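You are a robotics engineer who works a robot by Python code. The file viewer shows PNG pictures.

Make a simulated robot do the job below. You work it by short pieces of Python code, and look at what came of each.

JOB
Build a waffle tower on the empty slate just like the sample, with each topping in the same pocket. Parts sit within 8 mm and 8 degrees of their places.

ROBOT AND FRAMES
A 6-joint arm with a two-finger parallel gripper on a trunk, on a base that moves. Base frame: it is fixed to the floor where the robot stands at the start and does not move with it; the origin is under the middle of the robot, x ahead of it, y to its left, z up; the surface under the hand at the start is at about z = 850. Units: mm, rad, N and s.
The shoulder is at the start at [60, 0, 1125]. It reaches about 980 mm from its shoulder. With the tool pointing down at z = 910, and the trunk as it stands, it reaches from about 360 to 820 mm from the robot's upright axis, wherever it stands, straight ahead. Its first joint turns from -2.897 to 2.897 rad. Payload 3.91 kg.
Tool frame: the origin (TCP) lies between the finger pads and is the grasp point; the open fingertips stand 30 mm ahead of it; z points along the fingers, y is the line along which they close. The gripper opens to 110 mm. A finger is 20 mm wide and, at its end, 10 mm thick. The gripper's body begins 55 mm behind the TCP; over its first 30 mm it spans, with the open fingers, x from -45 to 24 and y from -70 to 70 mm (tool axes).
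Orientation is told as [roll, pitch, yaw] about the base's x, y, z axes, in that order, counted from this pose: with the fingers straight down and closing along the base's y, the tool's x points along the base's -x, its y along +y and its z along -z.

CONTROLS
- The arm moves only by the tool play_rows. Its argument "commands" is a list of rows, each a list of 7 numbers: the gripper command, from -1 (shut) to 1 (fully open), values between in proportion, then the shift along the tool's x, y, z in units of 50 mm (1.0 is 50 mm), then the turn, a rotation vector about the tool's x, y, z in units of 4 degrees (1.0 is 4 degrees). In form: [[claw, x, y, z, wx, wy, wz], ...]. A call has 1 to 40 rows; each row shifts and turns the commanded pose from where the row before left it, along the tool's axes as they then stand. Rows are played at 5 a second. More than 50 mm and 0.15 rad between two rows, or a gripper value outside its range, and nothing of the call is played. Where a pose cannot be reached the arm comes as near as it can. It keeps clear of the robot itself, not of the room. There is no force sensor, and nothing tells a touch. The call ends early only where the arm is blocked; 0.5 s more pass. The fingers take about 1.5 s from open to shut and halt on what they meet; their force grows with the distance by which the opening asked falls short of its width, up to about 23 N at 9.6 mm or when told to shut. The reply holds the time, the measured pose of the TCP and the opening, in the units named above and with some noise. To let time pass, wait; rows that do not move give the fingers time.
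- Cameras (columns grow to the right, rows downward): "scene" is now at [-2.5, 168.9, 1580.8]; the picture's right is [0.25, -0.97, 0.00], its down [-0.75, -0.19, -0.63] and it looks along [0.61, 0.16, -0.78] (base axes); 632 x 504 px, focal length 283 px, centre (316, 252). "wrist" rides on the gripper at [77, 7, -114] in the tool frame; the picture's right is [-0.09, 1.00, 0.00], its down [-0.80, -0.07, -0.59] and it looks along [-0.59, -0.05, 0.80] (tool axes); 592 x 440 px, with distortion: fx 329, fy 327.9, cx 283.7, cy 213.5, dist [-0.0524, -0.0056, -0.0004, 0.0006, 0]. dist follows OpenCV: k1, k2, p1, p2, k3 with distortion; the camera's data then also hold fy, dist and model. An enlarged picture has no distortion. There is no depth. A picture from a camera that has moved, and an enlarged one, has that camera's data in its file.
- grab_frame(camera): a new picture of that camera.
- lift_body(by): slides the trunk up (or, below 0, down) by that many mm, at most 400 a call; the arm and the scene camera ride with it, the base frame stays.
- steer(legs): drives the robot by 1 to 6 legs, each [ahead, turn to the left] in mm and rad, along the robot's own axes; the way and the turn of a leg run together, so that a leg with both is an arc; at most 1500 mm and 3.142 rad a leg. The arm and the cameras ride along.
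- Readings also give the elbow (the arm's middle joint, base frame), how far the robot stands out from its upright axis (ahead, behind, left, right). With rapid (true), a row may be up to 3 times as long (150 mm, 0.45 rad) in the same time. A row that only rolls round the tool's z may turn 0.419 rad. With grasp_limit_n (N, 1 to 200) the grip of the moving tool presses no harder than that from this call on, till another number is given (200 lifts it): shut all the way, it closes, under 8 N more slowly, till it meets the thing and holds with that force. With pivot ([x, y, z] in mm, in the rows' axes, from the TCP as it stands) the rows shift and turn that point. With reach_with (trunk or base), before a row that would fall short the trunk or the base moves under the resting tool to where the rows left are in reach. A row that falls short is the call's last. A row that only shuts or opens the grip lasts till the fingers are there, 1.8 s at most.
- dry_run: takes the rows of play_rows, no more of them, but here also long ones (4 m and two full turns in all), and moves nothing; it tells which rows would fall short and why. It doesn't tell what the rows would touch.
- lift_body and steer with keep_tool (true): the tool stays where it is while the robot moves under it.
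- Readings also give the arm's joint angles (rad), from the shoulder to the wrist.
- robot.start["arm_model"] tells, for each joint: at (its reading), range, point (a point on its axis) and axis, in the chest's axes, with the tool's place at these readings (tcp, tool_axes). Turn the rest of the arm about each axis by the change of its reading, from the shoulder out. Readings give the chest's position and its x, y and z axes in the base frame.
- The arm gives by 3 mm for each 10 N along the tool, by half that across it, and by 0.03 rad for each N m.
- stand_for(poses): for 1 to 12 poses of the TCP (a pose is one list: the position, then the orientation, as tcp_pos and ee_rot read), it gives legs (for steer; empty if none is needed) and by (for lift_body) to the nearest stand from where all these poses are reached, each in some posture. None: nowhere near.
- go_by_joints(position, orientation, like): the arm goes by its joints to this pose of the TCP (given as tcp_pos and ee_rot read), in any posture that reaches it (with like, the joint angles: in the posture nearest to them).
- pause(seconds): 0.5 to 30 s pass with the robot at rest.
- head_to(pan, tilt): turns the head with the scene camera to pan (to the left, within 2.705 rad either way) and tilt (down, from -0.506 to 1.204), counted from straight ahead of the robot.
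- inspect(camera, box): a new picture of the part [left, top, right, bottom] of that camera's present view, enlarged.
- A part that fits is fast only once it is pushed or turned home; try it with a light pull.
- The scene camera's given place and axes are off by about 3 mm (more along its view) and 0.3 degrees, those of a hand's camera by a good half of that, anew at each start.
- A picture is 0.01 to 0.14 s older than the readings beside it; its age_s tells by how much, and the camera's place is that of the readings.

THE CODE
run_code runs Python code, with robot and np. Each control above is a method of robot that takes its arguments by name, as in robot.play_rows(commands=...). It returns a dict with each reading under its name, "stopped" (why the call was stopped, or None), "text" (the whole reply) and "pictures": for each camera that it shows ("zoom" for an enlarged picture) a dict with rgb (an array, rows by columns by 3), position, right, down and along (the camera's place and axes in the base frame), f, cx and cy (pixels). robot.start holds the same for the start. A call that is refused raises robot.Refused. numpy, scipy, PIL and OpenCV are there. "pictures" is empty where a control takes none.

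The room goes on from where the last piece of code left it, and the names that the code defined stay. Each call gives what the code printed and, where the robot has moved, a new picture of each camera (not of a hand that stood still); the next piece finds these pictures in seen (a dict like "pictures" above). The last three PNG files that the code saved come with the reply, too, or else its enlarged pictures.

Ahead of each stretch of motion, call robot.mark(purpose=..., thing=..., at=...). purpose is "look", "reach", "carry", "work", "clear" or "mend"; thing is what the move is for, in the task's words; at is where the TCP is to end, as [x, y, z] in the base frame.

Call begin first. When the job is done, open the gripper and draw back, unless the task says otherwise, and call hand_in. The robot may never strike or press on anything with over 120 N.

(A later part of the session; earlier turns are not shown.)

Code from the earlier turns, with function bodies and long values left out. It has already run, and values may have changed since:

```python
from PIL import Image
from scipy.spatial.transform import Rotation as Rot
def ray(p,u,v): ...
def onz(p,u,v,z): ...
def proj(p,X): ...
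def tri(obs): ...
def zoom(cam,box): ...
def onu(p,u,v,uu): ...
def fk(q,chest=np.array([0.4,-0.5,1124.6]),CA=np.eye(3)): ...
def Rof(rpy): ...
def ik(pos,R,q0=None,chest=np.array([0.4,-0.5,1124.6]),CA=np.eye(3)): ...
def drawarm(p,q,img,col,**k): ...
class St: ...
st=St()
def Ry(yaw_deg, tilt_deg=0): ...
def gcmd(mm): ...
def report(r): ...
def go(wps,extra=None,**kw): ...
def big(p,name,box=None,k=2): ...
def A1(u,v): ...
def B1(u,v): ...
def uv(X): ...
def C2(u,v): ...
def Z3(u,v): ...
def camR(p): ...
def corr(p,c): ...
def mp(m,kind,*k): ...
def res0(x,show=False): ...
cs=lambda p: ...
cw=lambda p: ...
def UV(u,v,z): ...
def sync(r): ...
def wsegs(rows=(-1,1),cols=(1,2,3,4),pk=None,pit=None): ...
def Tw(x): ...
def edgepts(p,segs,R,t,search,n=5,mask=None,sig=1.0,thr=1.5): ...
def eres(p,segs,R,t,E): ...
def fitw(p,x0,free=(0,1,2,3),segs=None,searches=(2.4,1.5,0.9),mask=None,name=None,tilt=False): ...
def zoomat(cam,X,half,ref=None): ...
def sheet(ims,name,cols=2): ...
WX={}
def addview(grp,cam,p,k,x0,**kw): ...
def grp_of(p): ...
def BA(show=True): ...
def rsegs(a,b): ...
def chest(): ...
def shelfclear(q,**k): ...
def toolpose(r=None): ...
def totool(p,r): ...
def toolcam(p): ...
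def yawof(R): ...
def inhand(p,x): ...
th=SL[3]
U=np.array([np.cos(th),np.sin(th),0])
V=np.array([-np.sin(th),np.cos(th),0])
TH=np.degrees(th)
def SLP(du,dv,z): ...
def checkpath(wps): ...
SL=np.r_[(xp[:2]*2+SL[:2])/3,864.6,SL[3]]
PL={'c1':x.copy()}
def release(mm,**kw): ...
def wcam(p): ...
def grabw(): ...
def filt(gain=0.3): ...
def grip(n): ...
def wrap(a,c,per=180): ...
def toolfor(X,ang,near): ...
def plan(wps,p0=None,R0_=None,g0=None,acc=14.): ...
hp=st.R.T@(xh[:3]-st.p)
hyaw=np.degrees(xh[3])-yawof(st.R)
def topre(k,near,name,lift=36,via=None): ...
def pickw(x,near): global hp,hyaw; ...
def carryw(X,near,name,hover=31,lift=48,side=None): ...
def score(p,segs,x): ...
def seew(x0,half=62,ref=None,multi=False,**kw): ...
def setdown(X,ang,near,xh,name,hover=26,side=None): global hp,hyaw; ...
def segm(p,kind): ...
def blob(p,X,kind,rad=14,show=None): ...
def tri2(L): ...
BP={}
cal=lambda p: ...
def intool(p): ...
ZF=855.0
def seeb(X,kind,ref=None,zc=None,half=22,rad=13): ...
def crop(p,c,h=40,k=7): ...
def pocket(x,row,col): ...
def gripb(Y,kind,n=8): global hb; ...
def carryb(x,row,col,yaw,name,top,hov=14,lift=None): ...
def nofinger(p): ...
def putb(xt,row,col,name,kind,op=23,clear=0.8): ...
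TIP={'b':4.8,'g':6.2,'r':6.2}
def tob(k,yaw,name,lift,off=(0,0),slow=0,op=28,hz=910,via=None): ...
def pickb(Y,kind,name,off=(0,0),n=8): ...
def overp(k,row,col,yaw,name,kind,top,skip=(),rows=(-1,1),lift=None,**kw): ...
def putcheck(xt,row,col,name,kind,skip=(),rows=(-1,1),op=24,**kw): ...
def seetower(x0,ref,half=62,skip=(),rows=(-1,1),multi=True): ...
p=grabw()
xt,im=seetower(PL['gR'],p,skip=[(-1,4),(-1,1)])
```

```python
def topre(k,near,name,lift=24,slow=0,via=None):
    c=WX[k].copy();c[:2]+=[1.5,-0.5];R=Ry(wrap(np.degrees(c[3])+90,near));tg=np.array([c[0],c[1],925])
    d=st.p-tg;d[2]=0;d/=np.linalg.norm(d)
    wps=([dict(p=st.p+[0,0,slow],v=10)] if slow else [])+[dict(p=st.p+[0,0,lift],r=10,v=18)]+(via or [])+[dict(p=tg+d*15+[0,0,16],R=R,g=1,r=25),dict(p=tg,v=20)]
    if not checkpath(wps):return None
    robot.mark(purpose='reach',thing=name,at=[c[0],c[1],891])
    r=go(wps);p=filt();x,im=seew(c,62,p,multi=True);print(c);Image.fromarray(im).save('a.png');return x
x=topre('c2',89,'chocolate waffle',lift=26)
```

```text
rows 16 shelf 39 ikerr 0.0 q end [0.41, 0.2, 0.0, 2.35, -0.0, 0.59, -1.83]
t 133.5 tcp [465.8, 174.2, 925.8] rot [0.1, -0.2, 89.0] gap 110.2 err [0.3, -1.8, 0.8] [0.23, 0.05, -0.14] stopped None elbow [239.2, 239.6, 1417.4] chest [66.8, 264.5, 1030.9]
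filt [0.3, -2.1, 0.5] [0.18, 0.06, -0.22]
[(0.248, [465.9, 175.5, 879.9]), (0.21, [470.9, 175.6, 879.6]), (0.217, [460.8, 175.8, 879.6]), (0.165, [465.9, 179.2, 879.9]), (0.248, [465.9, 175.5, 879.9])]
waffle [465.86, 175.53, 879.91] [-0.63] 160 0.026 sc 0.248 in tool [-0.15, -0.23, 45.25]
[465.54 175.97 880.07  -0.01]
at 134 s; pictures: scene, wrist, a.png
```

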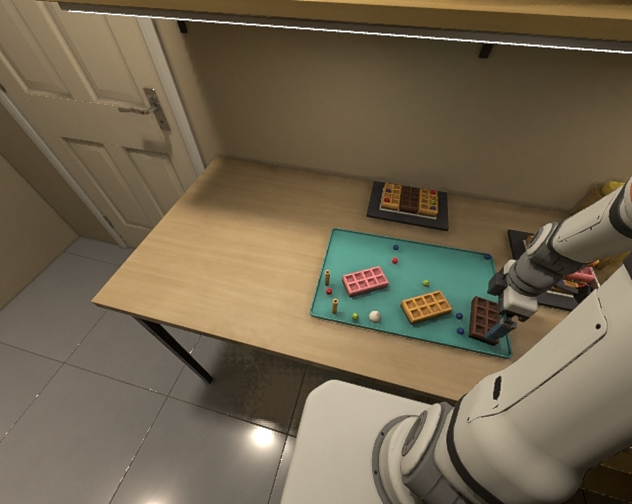

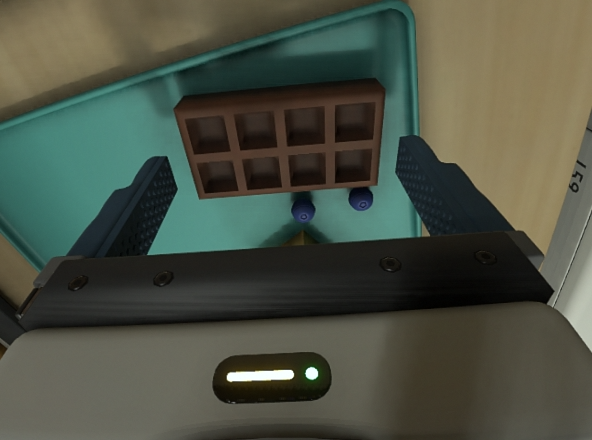

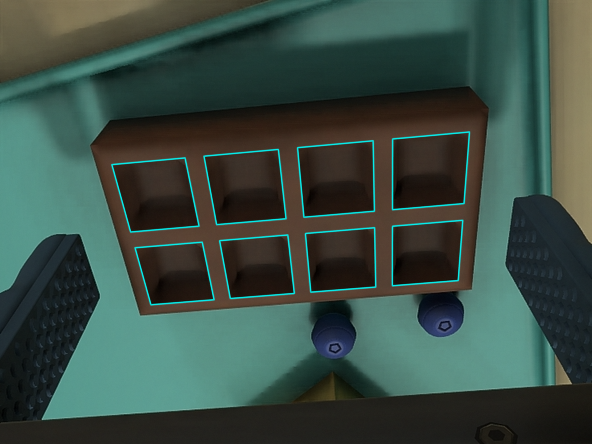

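```python
p=wcam(grabw());print('rim',[(st.R.T@(onz(p,u,v,859.5)-st.p)).round(1).tolist() for u,v in [(413,60),(416,120),(419,220)]])
zsl=zoomat('scene',SLP(0,0,880),105);ims=[]
xp,E,e=fitw(cs(zsl),SL,free=(0,1,3),segs=[s for s in rsegs(112.5,176.8) if max(s[0][0],s[1][0])<-50],searches=(3,2,1.2));print('paper',xp,e)
for k in ('gL','c1','gR'):
    xx,E,e=fitw(cs(zsl),PL[k],free=(0,1,3));print(k,uv(xx[:3]-SL[:3]),np.degrees(xx[3]),e)
Image.fromarray(zsl['rgb']).save('s.png')
def pickw(x,near,h=11.5):
    global hp,hyaw
    R=Ry(wrap(np.degrees(x[3])+90,near));tg=x[:3]+[0,0,h]
    r=go([dict(p=tg+[0,0,26],R=R,v=8),dict(p=tg,v=10)])
    x2,im=seew(x,58)
    if abs((st.R.T@(x2[:3]-st.p))[2]-h)>2.5: Image.fromarray(im).save('bad.png');return False
    grip(16);x,im=seew(x2,58);hp=st.R.T@(x[:3]-st.p);hyaw=np.degrees(x[3])-yawof(st.R)
    return 103<st.last['finger_gap']<106.5
robot.mark(purpose='reach',thing='chocolate waffle',at=(x[:3]+[0,0,11.5]).tolist())
if pickw(x,89):
    p=carryw(PL['gR'][:3]+V*(57.7-28.75)+[0,0,26.5],97,'chocolate waffle',hover=20,lift=54)
    xt,im1=seetower(PL['gR'],p,rows=(-1,));xh,im2=seew(np.r_[st.p+st.R@hp,th],58,p);print(uv(xh[:3]-xt[:3]));sheet([im1,im2],'a.png')
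```

```text
rim [[35.9, 70.2, 65.6], [3.2, 76.3, 65.7], [-70.4, 89.2, 65.7]]
paper [792.55 600.33 864.6    0.12] 0.014734684409360979
gL [ 0.16 57.89 26.4 ] 7.2999502315520735 0.05039395081376527
c1 [ 0.48 -0.39 26.4 ] 7.457504185589842 0.050892000059856904
gR [  0.89 -57.72  26.4 ] 7.45043948103066 0.05435948681426918
t 134.9 tcp [467.4, 176.1, 890.6] rot [0.2, -0.2, 89.5] gap 110.2 err [1.5, 0.6, -0.8] [0.17, 0.23, 0.12] stopped None elbow [270.3, 229.7, 1404.3] chest [66.7, 264.5, 1030.9]
waffle [465.25, 175.56, 881.41] [-0.76] 160 0.041 sc 0.242 in tool [-0.02, 0.61, 10.0]
t 136.2 tcp [466.8, 174.9, 891.4] rot [-0.1, 0.2, 89.4] gap 104.7 err [0.9, -0.6, -0.0] [-0.23, -0.05, 0.01] stopped None elbow [266.5, 232.9, 1408.1] chest [66.7, 264.5, 1030.9]
waffle [465.89, 175.16, 881.46] [-0.86] 158 0.025 sc 0.243 in tool [0.37, -0.04, 9.95]
rows 16 shelf 35 ikerr 0.0 q end [-0.03, 0.93, 0.0, 0.99, -0.0, 1.23, -1.53]
t 140.0 tcp [819.9, 391.3, 945.5] rot [-0.1, 0.0, 97.3] gap 104.7 err [0.0, 1.7, -1.9] [0.01, -0.06, -0.21] stopped None elbow [463.0, 330.2, 1240.2] chest [66.8, 264.5, 1030.9]
filt [0.1, 0.8, -1.3] [0.02, 0.01, -0.23]
tower [0.59, 0.69, 1.74] 7.6 76 0.024 0.23
waffle [820.0, 389.47, 937.15] [7.21] 160 0.035 sc 0.245 in tool [0.42, -0.04, 9.9]
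[-0.61 28.52 44.4 ]
at 140 s; pictures: scene, wrist, s.png, a.png
```

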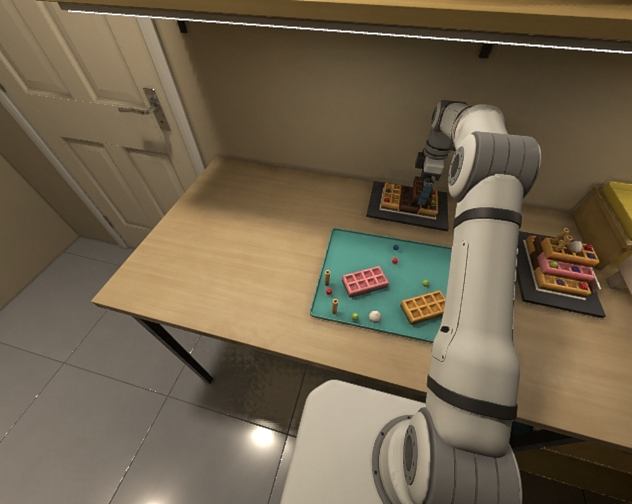

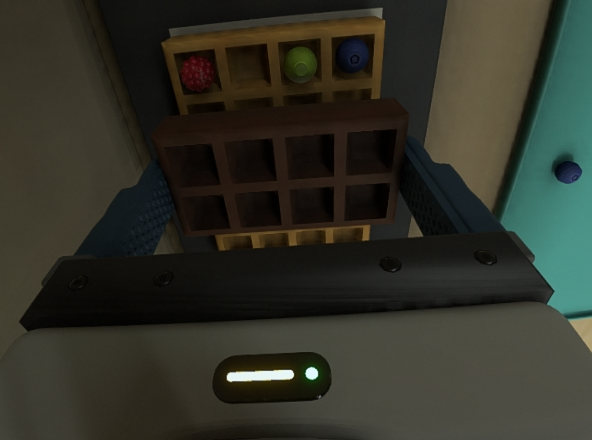

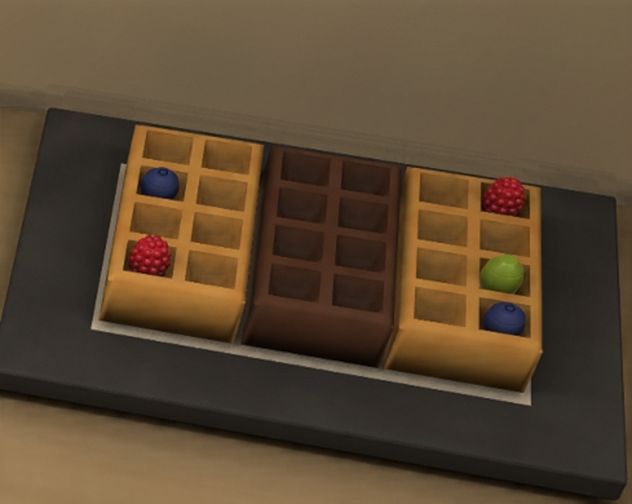

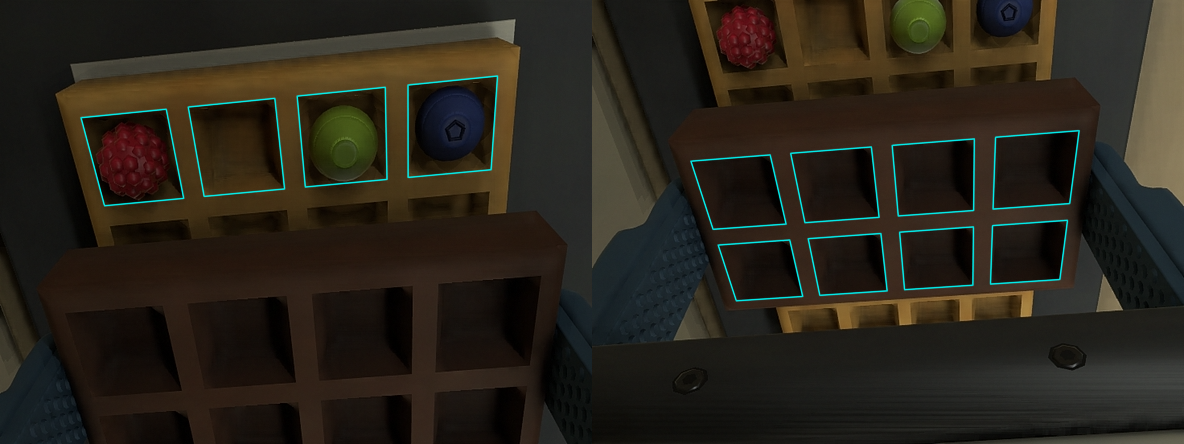

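```python
p=setdown(xt[:3]+V*28.9-U*0.3+[0,0,25.8],np.degrees(xt[3])-0.15,97,xh,'chocolate waffle',hover=13)
xt2,im1=seetower(xt,p,rows=(-1,));xh,im2=seew(np.r_[st.p+st.R@hp,th],58,p);d=uv(xh[:3]-xt2[:3]);print(d);sheet([im1,im2],'put.png')
if abs(d[0])<2 and abs(d[1]-28.9)<1.5 and d[2]<27.6:
    PL['c2']=np.r_[PL['gR'][:3]+(xh[:3]-xt2[:3]),xh[3]];PL['c2'][2]=917.3
    robot.mark(purpose='clear',thing='chocolate waffle',at=(st.p+[0,0,35]).tolist())
    release(110)
    if st.last['finger_gap']>108.5: x=topre('p',40,'pink waffle',lift=36,slow=21)
```

```text
t 141.0 tcp [820.5, 391.9, 927.4] rot [0.1, 0.1, 97.8] gap 104.7 err [0.3, 1.6, -1.0] [-0.07, 0.11, 0.13] stopped None elbow [467.3, 330.7, 1233.2] chest [66.8, 264.5, 1030.9]
filt [0.2, 1.3, -0.2] [-0.1, 0.08, 0.09]
tower [-0.05, -0.65, -0.67] 7.37 78 0.021 0.225
waffle [820.31, 390.27, 918.47] [7.46] 159 0.033 sc 0.245 in tool [0.42, -0.03, 9.91]
[-0.08 29.92 26.4 ]
t 141.6 tcp [820.2, 391.5, 926.9] rot [0.1, 0.1, 97.8] gap 110.0 err [-0.0, 0.8, -1.5] [-0.09, 0.02, 0.1] stopped None elbow [467.3, 330.7, 1233.2] chest [66.8, 264.5, 1030.9]
rows 15 shelf 36 ikerr 0.0 q end [-0.39, 0.26, 0.0, 2.25, -0.0, 0.63, -0.17]
t 145.1 tcp [463.0, 467.2, 923.8] rot [0.1, 0.2, 39.5] gap 110.0 err [0.2, 0.7, -1.2] [-0.06, 0.25, -0.05] stopped None elbow [251.6, 344.0, 1408.5] chest [66.6, 264.5, 1030.9]
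filt [-0.4, 0.6, -0.4] [0.01, 0.21, -0.03]
[(0.241, [463.1, 465.8, 881.0]), (0.241, [463.1, 465.8, 881.0]), (0.201, [459.9, 469.7, 880.9]), (0.241, [463.1, 465.8, 881.0]), (0.195, [459.1, 462.5, 881.0])]
waffle [463.1, 465.77, 880.95] [-50.41] 159 0.03 sc 0.241 in tool [0.23, -0.94, 43.92]
[462.84 466.45 880.07  -0.88]
at 145 s; pictures: scene, wrist, put.png, a.png
```

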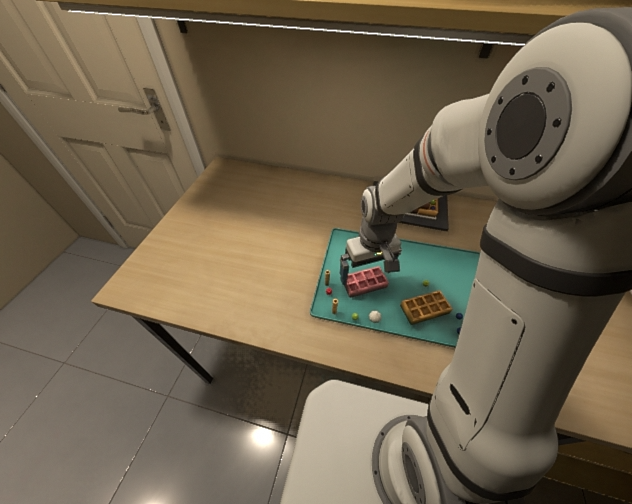

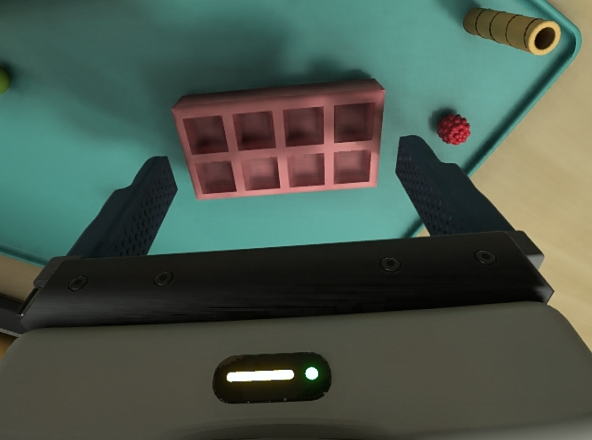

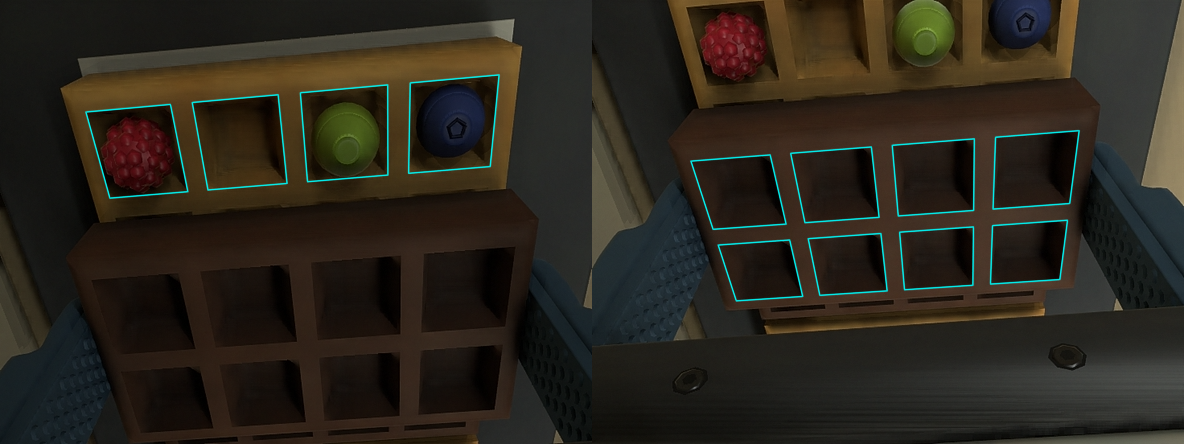

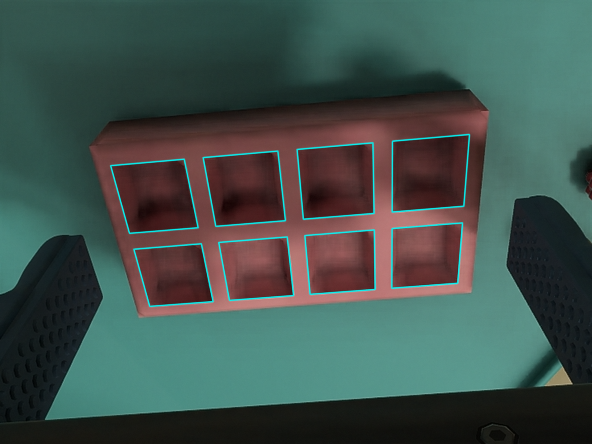

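```python
robot.mark(purpose='reach',thing='pink waffle',at=(x[:3]+[0,0,11.5]).tolist())
if pickw(x,40):
    p=carryw(PL['c2'][:3]+V*57.5,97,'pink waffle',hover=32,lift=62,side=V*3)
    xc,im1=seew(PL['c2'],62,p,multi=True);xh,im2=seew(np.r_[st.p+st.R@hp,th],58,p);print(uv(xh[:3]-xc[:3]));sheet([im1,im2],'a.png')
```

```text
t 146.3 tcp [463.6, 465.1, 893.7] rot [0.2, 0.2, 39.6] gap 110.0 err [0.5, -0.7, 1.2] [0.02, 0.24, 0.06] stopped None elbow [271.4, 357.7, 1395.3] chest [66.6, 264.4, 1030.9]
waffle [462.91, 466.35, 880.78] [-50.36] 157 0.037 sc 0.24 in tool [-0.22, 0.57, 11.68]
t 147.6 tcp [463.9, 465.2, 893.3] rot [0.2, 0.2, 39.6] gap 104.7 err [0.8, -0.6, 0.8] [0.02, 0.24, 0.0] stopped None elbow [275.0, 357.4, 1397.3] chest [66.6, 264.5, 1030.9]
waffle [463.23, 465.87, 881.08] [-50.34] 156 0.035 sc 0.237 in tool [-0.16, -0.0, 11.37]
rows 14 shelf 33 ikerr 0.0 q end [-0.11, 0.93, 0.0, 0.94, -0.0, 1.27, -1.45]
t 150.9 tcp [812.8, 447.9, 959.9] rot [0.1, 0.1, 97.1] gap 104.7 err [0.3, 0.8, -0.8] [-0.12, 0.04, -0.14] stopped None elbow [460.2, 356.5, 1238.1] chest [66.8, 264.5, 1030.9]
filt [0.4, 0.9, -1.3] [-0.1, 0.04, -0.2]
[(0.243, [820.3, 390.0, 918.5]), (0.243, [820.3, 390.0, 918.5]), (0.193, [815.2, 389.4, 918.2]), (0.19, [819.6, 395.0, 918.4]), (0.172, [820.7, 387.3, 918.5])]
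waffle [820.28, 390.02, 918.48] [7.78] 137 0.03 sc 0.243 in tool [57.84, -0.48, 41.82]
waffle [812.6, 447.58, 948.89] [7.2] 154 0.025 sc 0.24 in tool [-0.21, -0.01, 11.39]
[-0.33 58.07 30.4 ]
at 151 s; pictures: scene, wrist, a.png
```

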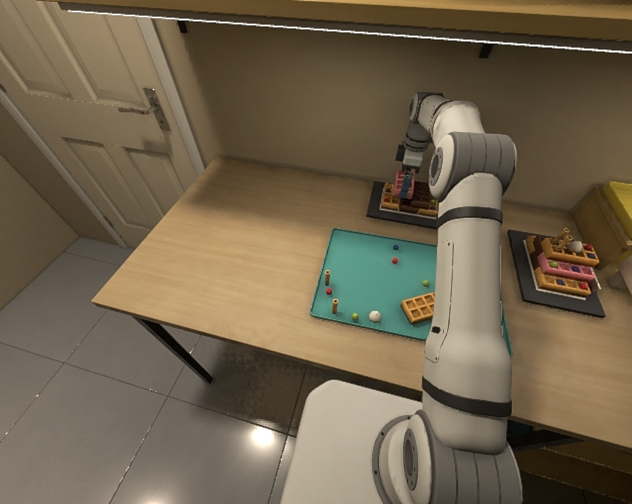

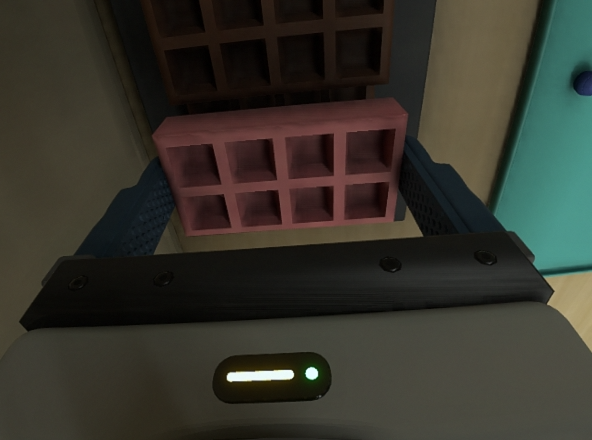

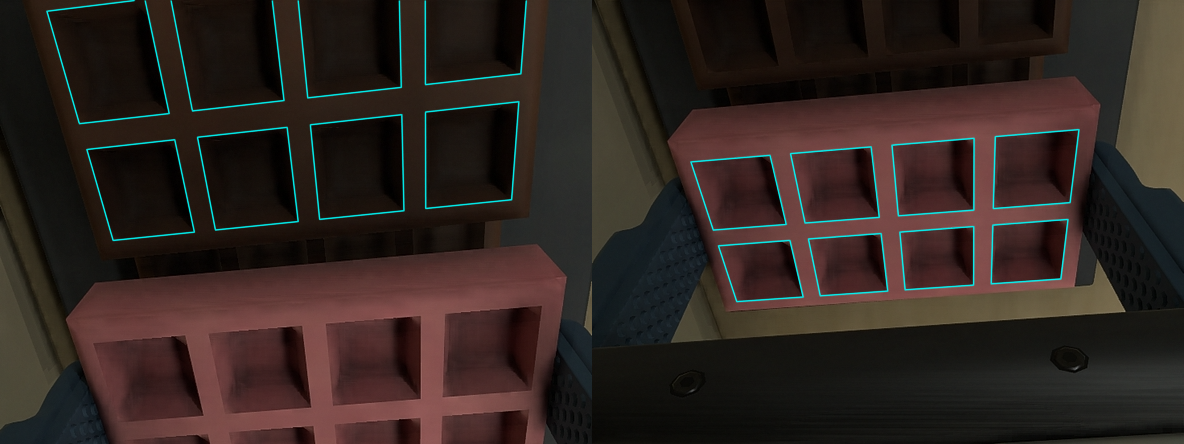

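```python
p=setdown(xc[:3]+V*56.9-U*0.2+[0,0,-0.3],np.degrees(xc[3])-0.25,97,xh,'pink waffle',side=V*0.6)
xc2,im1=seew(xc,62,p,multi=True);xh,im2=seew(np.r_[st.p+st.R@hp,th],58,p);d=uv(xh[:3]-xc2[:3]);print(d);sheet([im1,im2],'put.png')
if abs(d[0])<2 and abs(d[1]-57.3)<1.6 and d[2]<1.6:
    PL['p']=np.r_[PL['c2'][:3]+(xh[:3]-xc2[:3]),xh[3]];PL['p'][2]=PL['c2'][2]=917.8
    robot.mark(purpose='clear',thing='pink waffle',at=(st.p+[0,0,35]).tolist())
    release(110)
    TIP['g']=5.0
    if st.last['finger_gap']>108.5:
        Y,im=tob('gr2',TH+90,'grape',36,slow=21,hz=918,op=27);Image.fromarray(im).save('a.png')
```

```text
t 152.1 tcp [812.8, 446.2, 930.0] rot [0.1, 0.0, 97.5] gap 104.7 err [-0.1, -0.0, 0.4] [-0.01, 0.11, -0.02] stopped None elbow [466.1, 359.5, 1229.5] chest [66.8, 264.5, 1030.9]
filt [0.1, -0.1, 0.4] [-0.03, 0.07, -0.05]
[(0.25, [820.0, 390.6, 918.1]), (0.221, [825.0, 391.2, 918.1]), (0.165, [817.2, 390.1, 918.3]), (0.25, [820.0, 390.6, 918.1]), (0.207, [820.6, 385.5, 918.1])]
waffle [819.96, 390.55, 918.12] [7.61] 145 0.03 sc 0.25 in tool [56.09, 0.26, 11.58]
waffle [812.92, 446.41, 918.3] [7.52] 156 0.029 sc 0.242 in tool [-0.22, -0.01, 11.4]
[ 0.08 56.3   0.18]
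t 152.9 tcp [813.0, 446.2, 929.5] rot [0.1, 0.0, 97.5] gap 110.1 err [0.1, 0.0, -0.2] [-0.01, 0.09, -0.0] stopped None elbow [464.2, 358.7, 1230.6] chest [66.8, 264.5, 1030.9]
rows 14 shelf 37 ikerr 0.0 q end [0.02, 0.3, 0.0, 2.23, 0.0, 0.62, -1.58]
t 156.2 tcp [523.1, 317.2, 919.0] rot [0.2, 0.0, 97.5] gap 27.5 err [1.7, -1.3, 1.0] [-0.03, 0.23, 0.19] stopped None elbow [280.1, 288.3, 1403.2] chest [66.9, 264.6, 1030.9]
filt [1.0, -0.9, 1.2] [-0.03, 0.29, 0.23]
expected [521.43 318.48 864.3 ]
berry [520.23, 317.98, 864.3] size [15.5, 16.8] in tool [0.02, 1.44, 54.07]
at 156 s; pictures: scene, wrist, put.png, a.png
```

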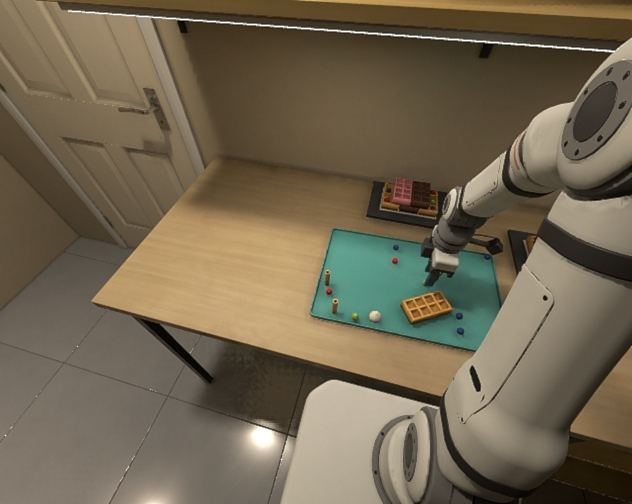

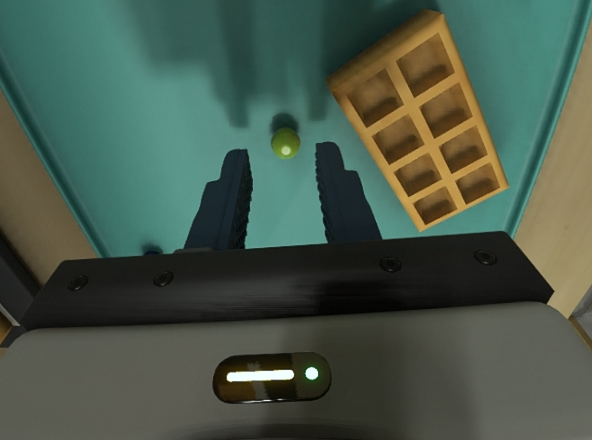

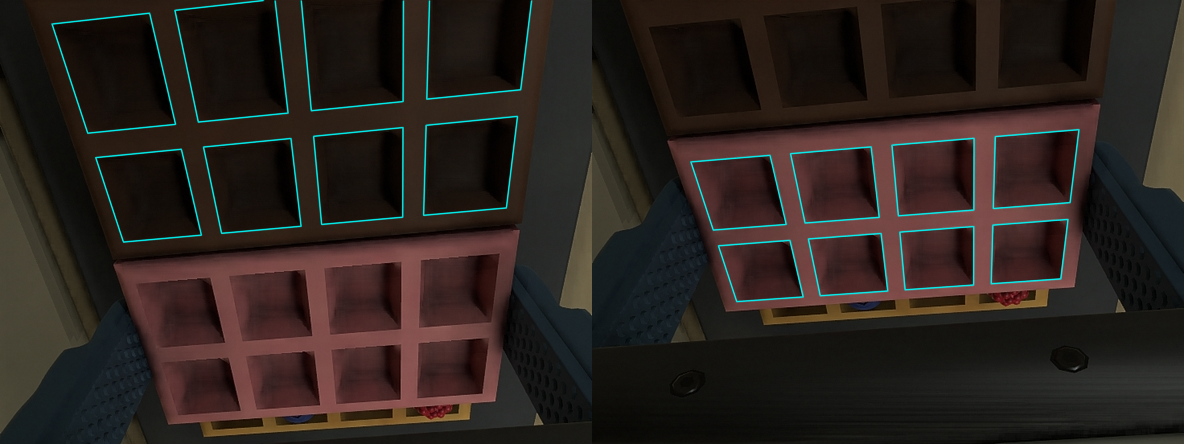

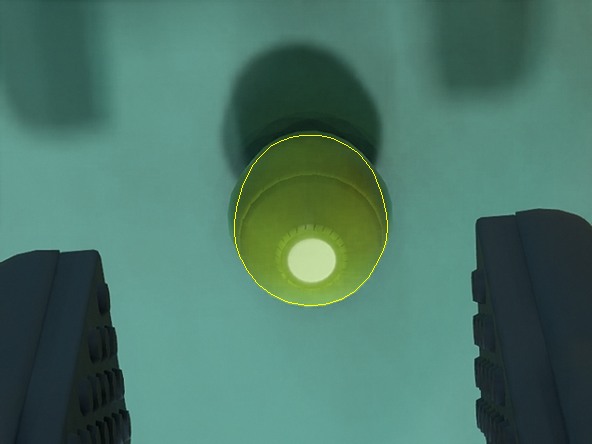

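```python
xg,im=seew(WX['g2']+[1.5,-0.5,0,0],62,multi=True);Rg,tgg=Tw(xg);T0=Y+V*2
for yy in (13.5+10,13.5+18):
    print([abs((Rg.T@(T0+st.R@[xx,yy,0]-tgg))[1]).round(1)-27.5 for xx in (-10,10)])
ZF0=ZF;ZF=(ZF+xg[2]-26.0)/2;print(ZF)
ok=pickb(Y,'g','grape',off=(0,2));ZF=ZF0
if ok: xt,Yh=overp('p',1,1,TH+90,'grape','g',918,lift=st.p[2]+48)
```

```text
[(0.247, [447.3, 308.0, 881.0]), (0.201, [450.6, 303.9, 881.1]), (0.188, [444.2, 311.9, 881.1]), (0.21, [451.1, 311.2, 880.8]), (0.21, [451.1, 311.2, 880.8])]
waffle [447.33, 307.95, 881.01] [-51.27] 159 0.047 sc 0.247 in tool [0.65, 75.05, 37.48]
[np.float64(21.799999999999997), np.float64(11.399999999999999)]
[np.float64(15.0), np.float64(4.600000000000001)]
855.0045867161466
t 157.5 tcp [519.4, 319.4, 888.1] rot [0.1, 0.0, 97.5] gap 26.7 err [-0.6, -0.6, -1.2] [-0.0, 0.03, 0.12] stopped None elbow [303.3, 291.7, 1393.3] chest [66.7, 264.5, 1030.9]
filt [-0.9, -0.6, -0.4] [0.02, 0.02, 0.1]
berry [520.78, 318.27, 864.3] size [14.5, 16.7] in tool [1.63, -0.91, 24.87]
t 158.9 tcp [519.8, 319.6, 887.8] rot [0.1, 0.0, 97.5] gap 15.3 err [0.1, -0.2, -1.4] [-0.01, 0.02, 0.09] stopped None elbow [301.7, 293.2, 1391.3] chest [66.7, 264.5, 1030.9]
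berry [519.67, 318.03, 864.3] size [15.6, 16.3] in tool [1.74, 0.22, 24.87]
rows 15 shelf 32 ikerr 0.0 q end [-0.12, 1.11, 0.0, 0.58, -0.0, 1.45, -1.44]
t 162.4 tcp [848.8, 465.6, 961.8] rot [0.1, 0.0, 97.5] gap 15.3 err [0.8, 0.5, -0.5] [-0.01, 0.11, 0.19] stopped None elbow [488.2, 366.6, 1170.4] chest [66.9, 264.6, 1030.9]
filt [0.9, 0.6, -0.6] [-0.02, 0.11, 0.15]
tower [0.25, 0.32, 0.26] 7.36 136 0.026 0.226
berry [848.39, 464.14, 937.26] size [15.0, 17.0] in tool [1.13, 0.03, 24.87]
berry-pocket [-0.09  0.55 19.2 ] hb [ 1.74  0.   24.87]
at 162 s; pictures: scene, wrist, a.png
```

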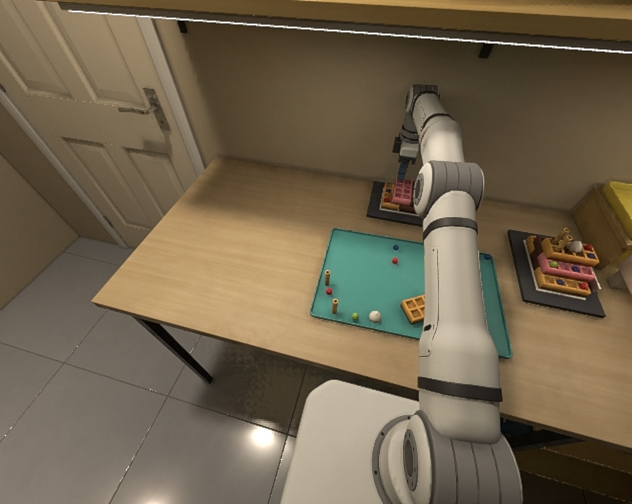

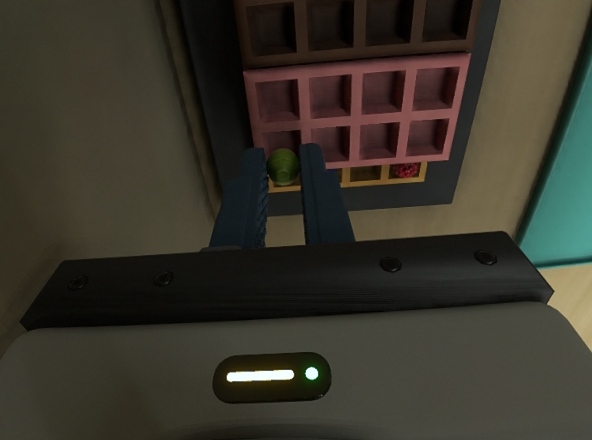

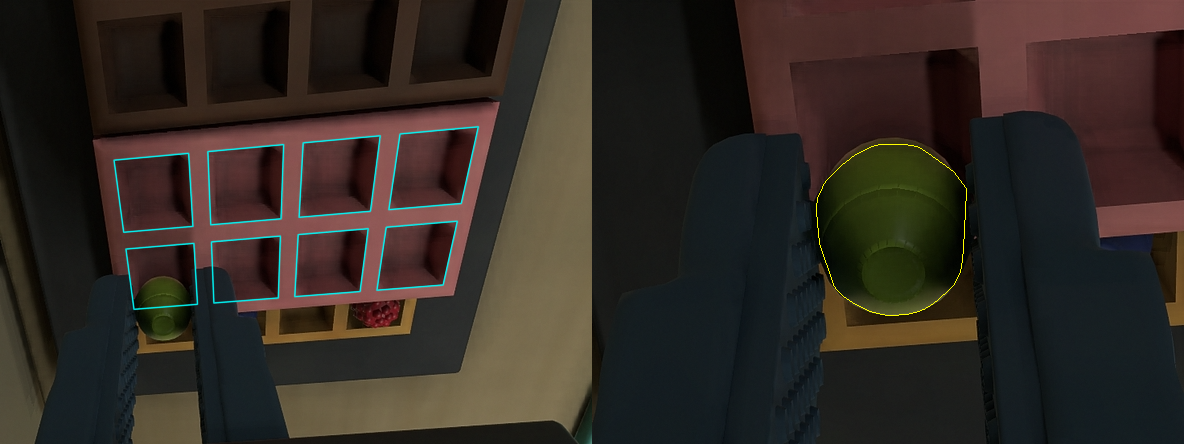

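```python
def offtower(X,lift,yaw=None,op=None):
    a=st.p+[0,0,lift];f=(a@U-790)/(a@U-X@U)
    if f<=0.05:return []
    q=a+(np.r_[X[:2],a[2]]-a)*f;w=dict(p=q,r=30)
    if yaw is not None:w['R']=st.R@Rot.from_rotvec(Rot.from_matrix(st.R.T@Ry(yaw)).as_rotvec()*f*0.8).as_matrix()
    if op is not None:w['g']=gcmd(op)
    return [w]
hb[0]=1.3
if putcheck(xt,1,1,'grape','g',op=23):
    Y,im=tob('b3',TH+90,'blueberry',22,via=offtower(BP['b3'],22,op=28))
    if pickb(Y,'b','blueberry'):
        xt,Yh=overp('p',1,3,TH+90,'blueberry','b',922,skip=[(1,1)],lift=st.p[2]+55)
```

```text
t 163.5 tcp [848.4, 465.4, 949.1] rot [0.1, 0.0, 97.5] gap 15.3 err [0.0, 0.5, 0.9] [-0.01, 0.08, 0.14] stopped None elbow [488.2, 366.6, 1170.4] chest [66.7, 264.5, 1030.9]
t 164.3 tcp [850.9, 465.3, 948.2] rot [0.1, 0.0, 97.5] gap 23.5 err [2.5, 0.4, 0.0] [-0.01, 0.08, 0.14] stopped None elbow [489.6, 370.2, 1171.7] chest [66.8, 264.5, 1030.9]
filt [2.2, 0.0, 0.6] [-0.02, 0.04, 0.12]
tower [0.11, -0.42, -0.51] 7.37 125 0.031 0.223
tips over rim 1.43
berry [848.67, 463.19, 916.85] size [14.8, 16.6] in tool [1.67, 0.35, 31.43]
berry-pocket [ 0.01 -0.01 -0.7 ]
rows 11 shelf 35 ikerr 0.0 q end [-0.15, 0.51, 0.0, 1.88, -0.0, 0.75, -1.41]
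t 167.0 tcp [613.5, 415.2, 910.8] rot [0.1, 0.0, 97.5] gap 28.3 err [0.4, -0.7, 0.8] [-0.01, 0.06, 0.19] stopped None elbow [344.5, 335.7, 1362.4] chest [66.7, 264.5, 1030.9]
filt [0.0, -0.8, 1.0] [-0.01, 0.01, 0.19]
expected [613.11 415.85 862.6 ]
berry [614.45, 415.68, 862.6] size [15.8, 16.2] in tool [0.1, -1.33, 47.7]
t 168.2 tcp [615.4, 416.6, 888.5] rot [0.1, 0.0, 97.5] gap 28.3 err [0.9, 0.9, -0.6] [-0.01, 0.11, 0.13] stopped None elbow [359.3, 339.8, 1352.1] chest [66.7, 264.5, 1030.9]
filt [1.0, 0.5, -0.5] [-0.03, 0.11, 0.08]
berry [614.12, 415.59, 862.6] size [15.7, 16.2] in tool [0.15, 0.64, 26.34]
t 169.8 tcp [615.5, 416.5, 888.8] rot [0.1, 0.0, 97.5] gap 15.3 err [0.8, 0.7, -0.1] [-0.0, 0.08, 0.11] stopped None elbow [359.3, 339.8, 1352.1] chest [66.6, 264.5, 1030.9]
berry [614.87, 415.67, 862.6] size [17.2, 16.3] in tool [0.17, -0.12, 26.34]
rows 11 shelf 32 ikerr 0.0 q end [-0.13, 0.89, 0.0, 1.01, -0.0, 1.24, -1.43]
t 172.5 tcp [800.2, 456.1, 962.9] rot [0.0, -0.1, 97.1] gap 15.3 err [1.5, -0.9, 0.6] [0.11, 0.01, -0.21] stopped None elbow [449.6, 361.3, 1252.9] chest [66.8, 264.5, 1030.9]
filt [0.9, -1.1, 0.4] [0.12, -0.04, -0.26]
tower [0.7, 1.06, -0.04] 7.64 105 0.024 0.22
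berry [799.2, 456.49, 936.09] size [15.7, 16.4] in tool [0.25, -0.23, 26.34]
berry-pocket [-0.34 -1.34 18.33] hb [ 0.17  0.   26.34]
at 172 s; pictures: scene, wrist, put.png, a.png
```

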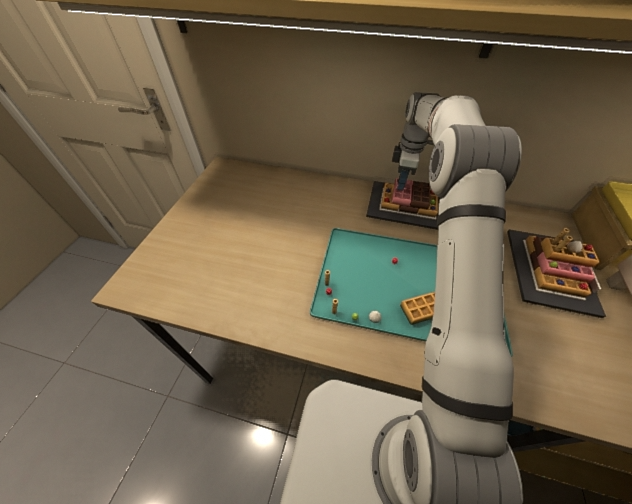

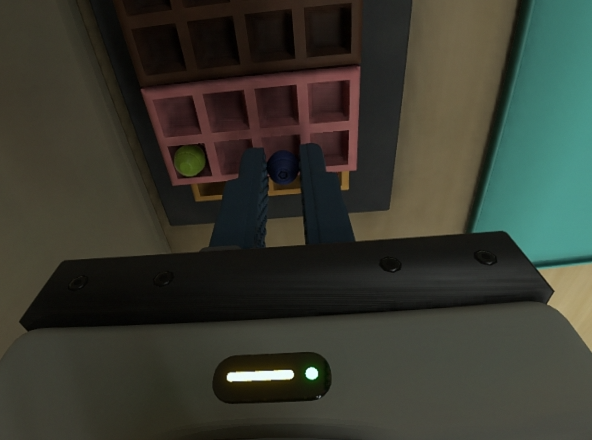

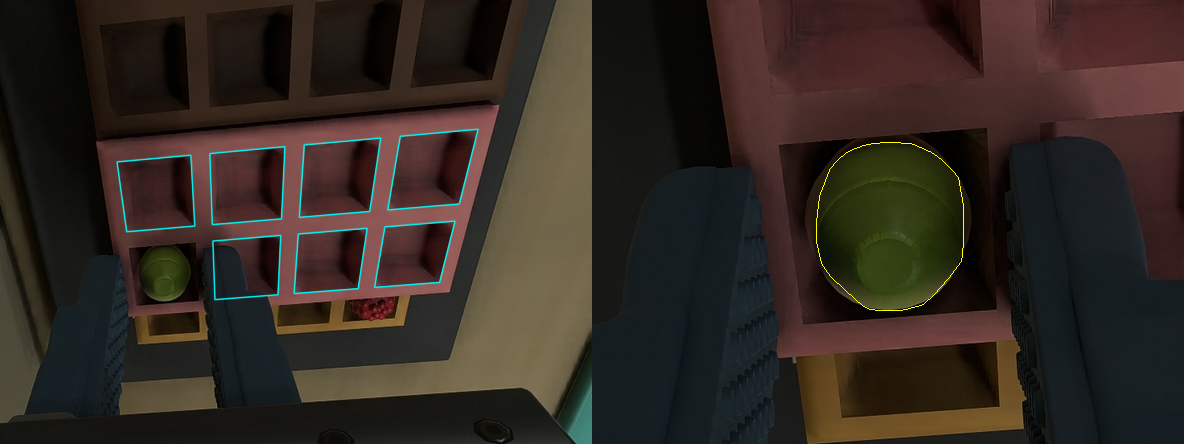

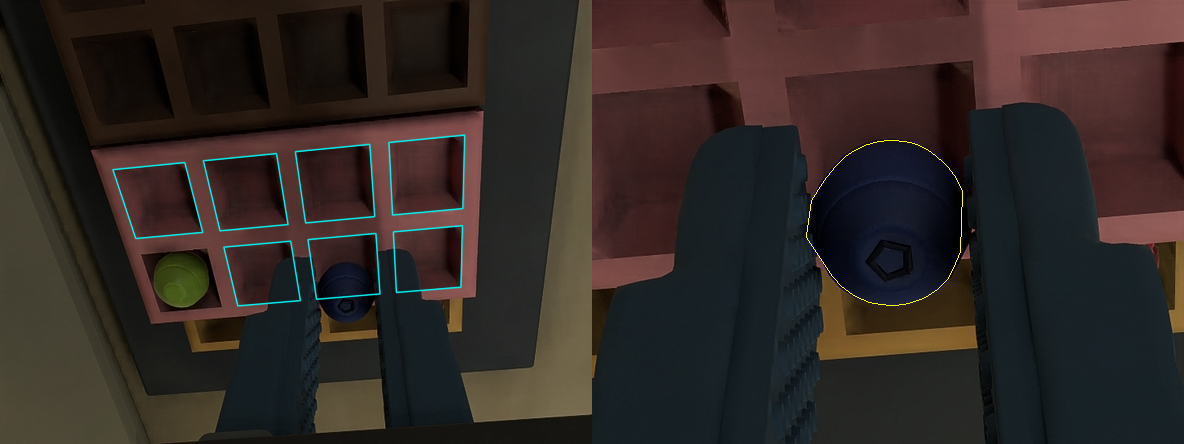

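```python
if putcheck(xt,1,3,'blueberry','b',skip=[(1,1)],op=23):
    Y,im=tob('r3',TH+90,'raspberry',22,via=offtower(BP['r3'],22,op=28))
    if pickb(Y,'r','raspberry'):
        xt,Yh=overp('c2',-1,4,TH+90,'raspberry','r',922,lift=st.p[2]+55)
```

```text
t 173.6 tcp [799.5, 456.9, 948.6] rot [0.0, -0.1, 97.1] gap 15.3 err [0.2, -1.1, 0.7] [0.08, 0.03, -0.14] stopped None elbow [452.7, 362.4, 1250.1] chest [66.9, 264.5, 1030.9]
t 174.1 tcp [799.6, 457.0, 948.2] rot [0.0, -0.1, 97.1] gap 23.4 err [0.3, -1.0, 0.3] [0.08, 0.03, -0.14] stopped None elbow [449.6, 361.0, 1248.6] chest [66.8, 264.5, 1030.9]
filt [-0.5, -0.5, 0.5] [0.05, -0.05, -0.16]
tower [0.56, -0.31, -0.44] 7.6 89 0.021 0.208
tips over rim 1.34
berry [798.99, 457.86, 914.92] size [15.9, 16.3] in tool [0.08, 0.27, 33.04]
berry-pocket [-0.9  0.4 -2.4]
rows 11 shelf 35 ikerr 0.0 q end [-0.16, 0.42, 0.0, 2.05, 0.0, 0.67, -1.4]
t 176.7 tcp [563.7, 408.7, 910.6] rot [-0.1, -0.1, 97.1] gap 28.1 err [-0.1, -0.1, 0.6] [0.13, -0.1, -0.21] stopped None elbow [314.2, 327.3, 1381.7] chest [66.6, 264.6, 1030.9]
filt [-0.7, -0.1, 0.6] [0.12, -0.15, -0.24]
expected [563.78 408.81 864.5 ]
berry [563.84, 406.0, 864.5] size [16.3, 17.4] in tool [2.81, 0.11, 45.68]
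t 177.8 tcp [564.8, 406.5, 890.7] rot [0.0, -0.1, 97.1] gap 28.1 err [1.0, 0.5, 0.2] [0.08, 0.06, -0.14] stopped None elbow [328.6, 331.9, 1373.4] chest [66.9, 264.6, 1030.9]
filt [1.2, -0.5, 0.3] [0.06, -0.03, -0.23]
berry [563.53, 407.19, 864.5] size [14.9, 17.8] in tool [-1.38, 0.53, 26.11]
t 179.2 tcp [564.7, 406.4, 890.7] rot [0.0, -0.1, 97.4] gap 16.2 err [0.5, 0.5, 0.1] [0.06, 0.07, 0.27] stopped None elbow [327.7, 333.5, 1372.0] chest [66.7, 264.5, 1031.0]
berry [564.08, 407.37, 864.5] size [15.4, 17.8] in tool [-1.5, -0.03, 26.11]
rows 12 shelf 30 ikerr 0.0 q end [-0.01, 0.8, 0.0, 1.19, 0.0, 1.15, -1.55]
t 182.0 tcp [783.8, 371.4, 963.2] rot [0.0, -0.1, 97.4] gap 16.2 err [-0.6, -0.1, 0.9] [0.11, 0.01, 0.13] stopped None elbow [432.5, 316.9, 1287.8] chest [66.7, 264.5, 1030.9]
filt [-0.7, -0.6, 1.0] [0.07, -0.05, 0.12]
tower [1.67, 0.78, -0.19] 7.47 84 0.023 0.204
berry [783.9, 372.46, 936.49] size [16.1, 18.3] in tool [-1.18, 0.14, 26.11]
berry-pocket [-2.12 -1.02 18.88] hb [-1.5   0.   26.11]
at 182 s; pictures: scene, wrist, put.png, a.png
```

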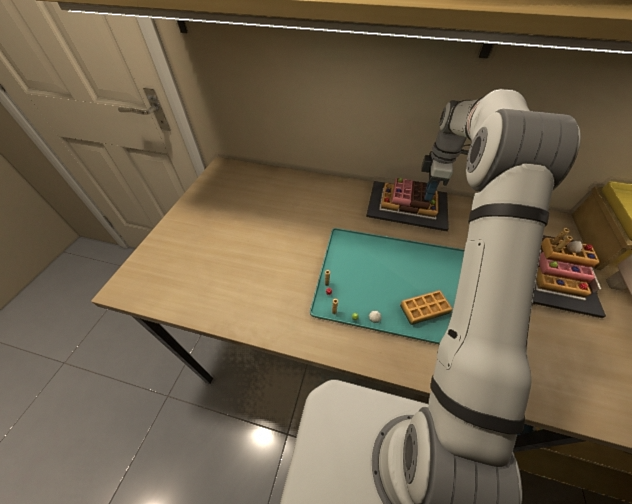

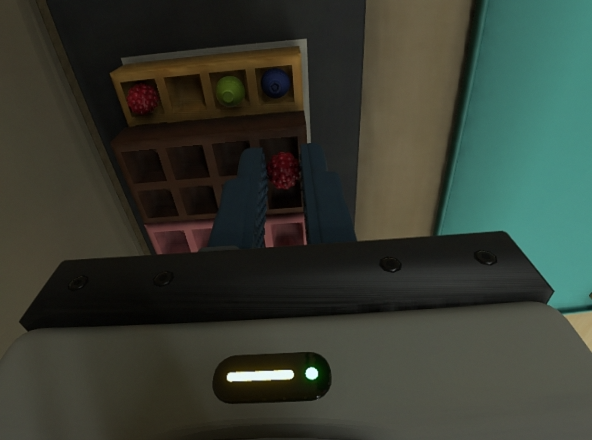

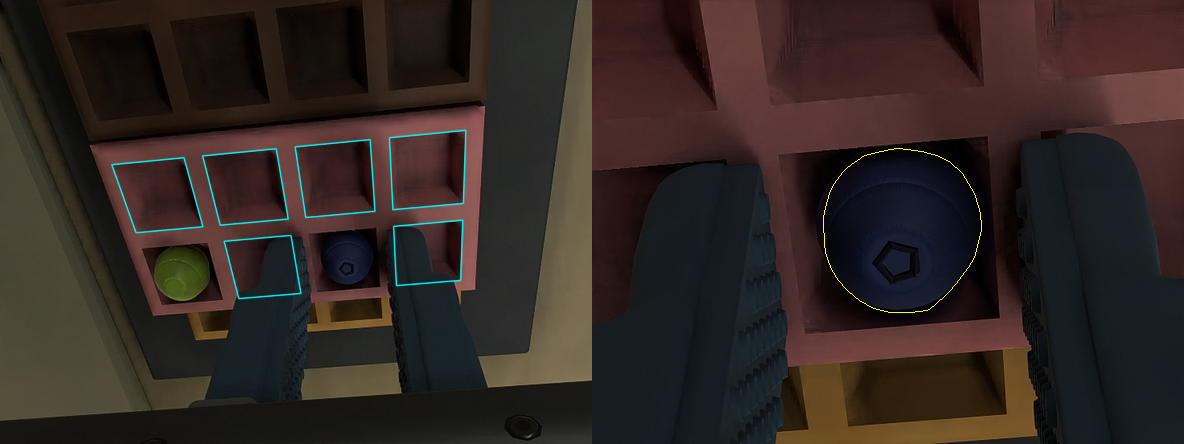

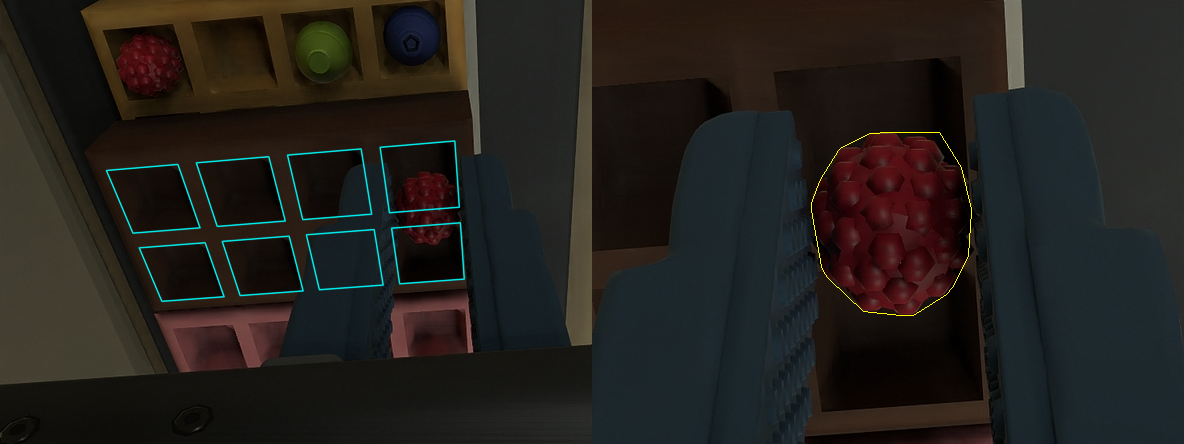

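```python
hb[0]=-1.35
if putcheck(xt,-1,4,'raspberry','r'):
    Y,im=tob('b5',TH+90,'blueberry',22,off=(0,-3),via=offtower(BP['b5'],22,op=26),op=26,hz=918)
    xg,im2=seew(xg,62,multi=True);Rg,tgg=Tw(xg);T0=Y-V*3
    def dw(X):
        a=np.abs(Rg.T@(X-tgg))[:2]-[52.5,27.5];return round(float(np.linalg.norm(np.maximum(a,0))),1)
    for s_ in (-1,1):print([min(dw(T0+st.R@[xx,s_*yy,0]) for xx in np.linspace(-10,10,9) for yy in np.linspace(13,13+t_,6)) for t_ in (10,18)])
    sheet([im,im2],'a.png')
```

```text
t 183.2 tcp [785.7, 373.0, 948.4] rot [-0.1, -0.1, 97.4] gap 16.2 err [-0.3, 0.6, 0.7] [0.11, -0.08, 0.09] stopped None elbow [436.1, 321.4, 1275.8] chest [66.6, 264.5, 1031.0]
t 183.7 tcp [785.9, 373.0, 948.4] rot [0.0, 0.0, 97.4] gap 23.9 err [-0.1, 0.6, 0.7] [-0.02, 0.02, 0.09] stopped None elbow [436.1, 321.4, 1275.8] chest [66.6, 264.5, 1031.0]
filt [-0.6, -0.0, 1.1] [-0.05, -0.08, 0.17]
tower [-1.26, -0.71, -0.08] 7.45 67 0.025 0.203
tips over rim 1.1
berry [783.52, 373.05, 917.03] size [19.9, 18.5] in tool [-0.95, 2.3, 30.9]
berry-pocket [-1.08  0.15 -0.5 ]
rows 13 shelf 32 ikerr 0.0 q end [0.28, 0.18, 0.0, 2.41, -0.0, 0.55, -1.84]
t 186.8 tcp [459.1, 226.8, 915.8] rot [0.1, 0.0, 97.5] gap 26.4 err [1.3, 0.4, -2.2] [-0.01, 0.11, 0.25] stopped None elbow [236.9, 258.6, 1419.2] chest [66.7, 264.5, 1030.9]
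filt [1.7, 0.0, -0.6] [0.01, 0.08, 0.23]
expected [457.41 229.36 862.6 ]
berry [456.94, 229.06, 862.6] size [16.0, 16.3] in tool [-2.81, 0.98, 55.21]
[(0.099, [447.4, 306.9, 882.8]), (0.093, [450.3, 297.6, 889.1]), (0.097, [447.1, 301.7, 888.5]), (0.084, [449.7, 309.5, 881.9]), (0.104, [445.3, 304.1, 885.2])]
waffle [445.25, 304.05, 885.24] [-48.72] 79 0.336 sc 0.104 in tool [-78.69, 3.0, 32.59]
[13.0, 13.0]
[20.1, 20.1]
at 187 s; pictures: scene, wrist, put.png, a.png
```

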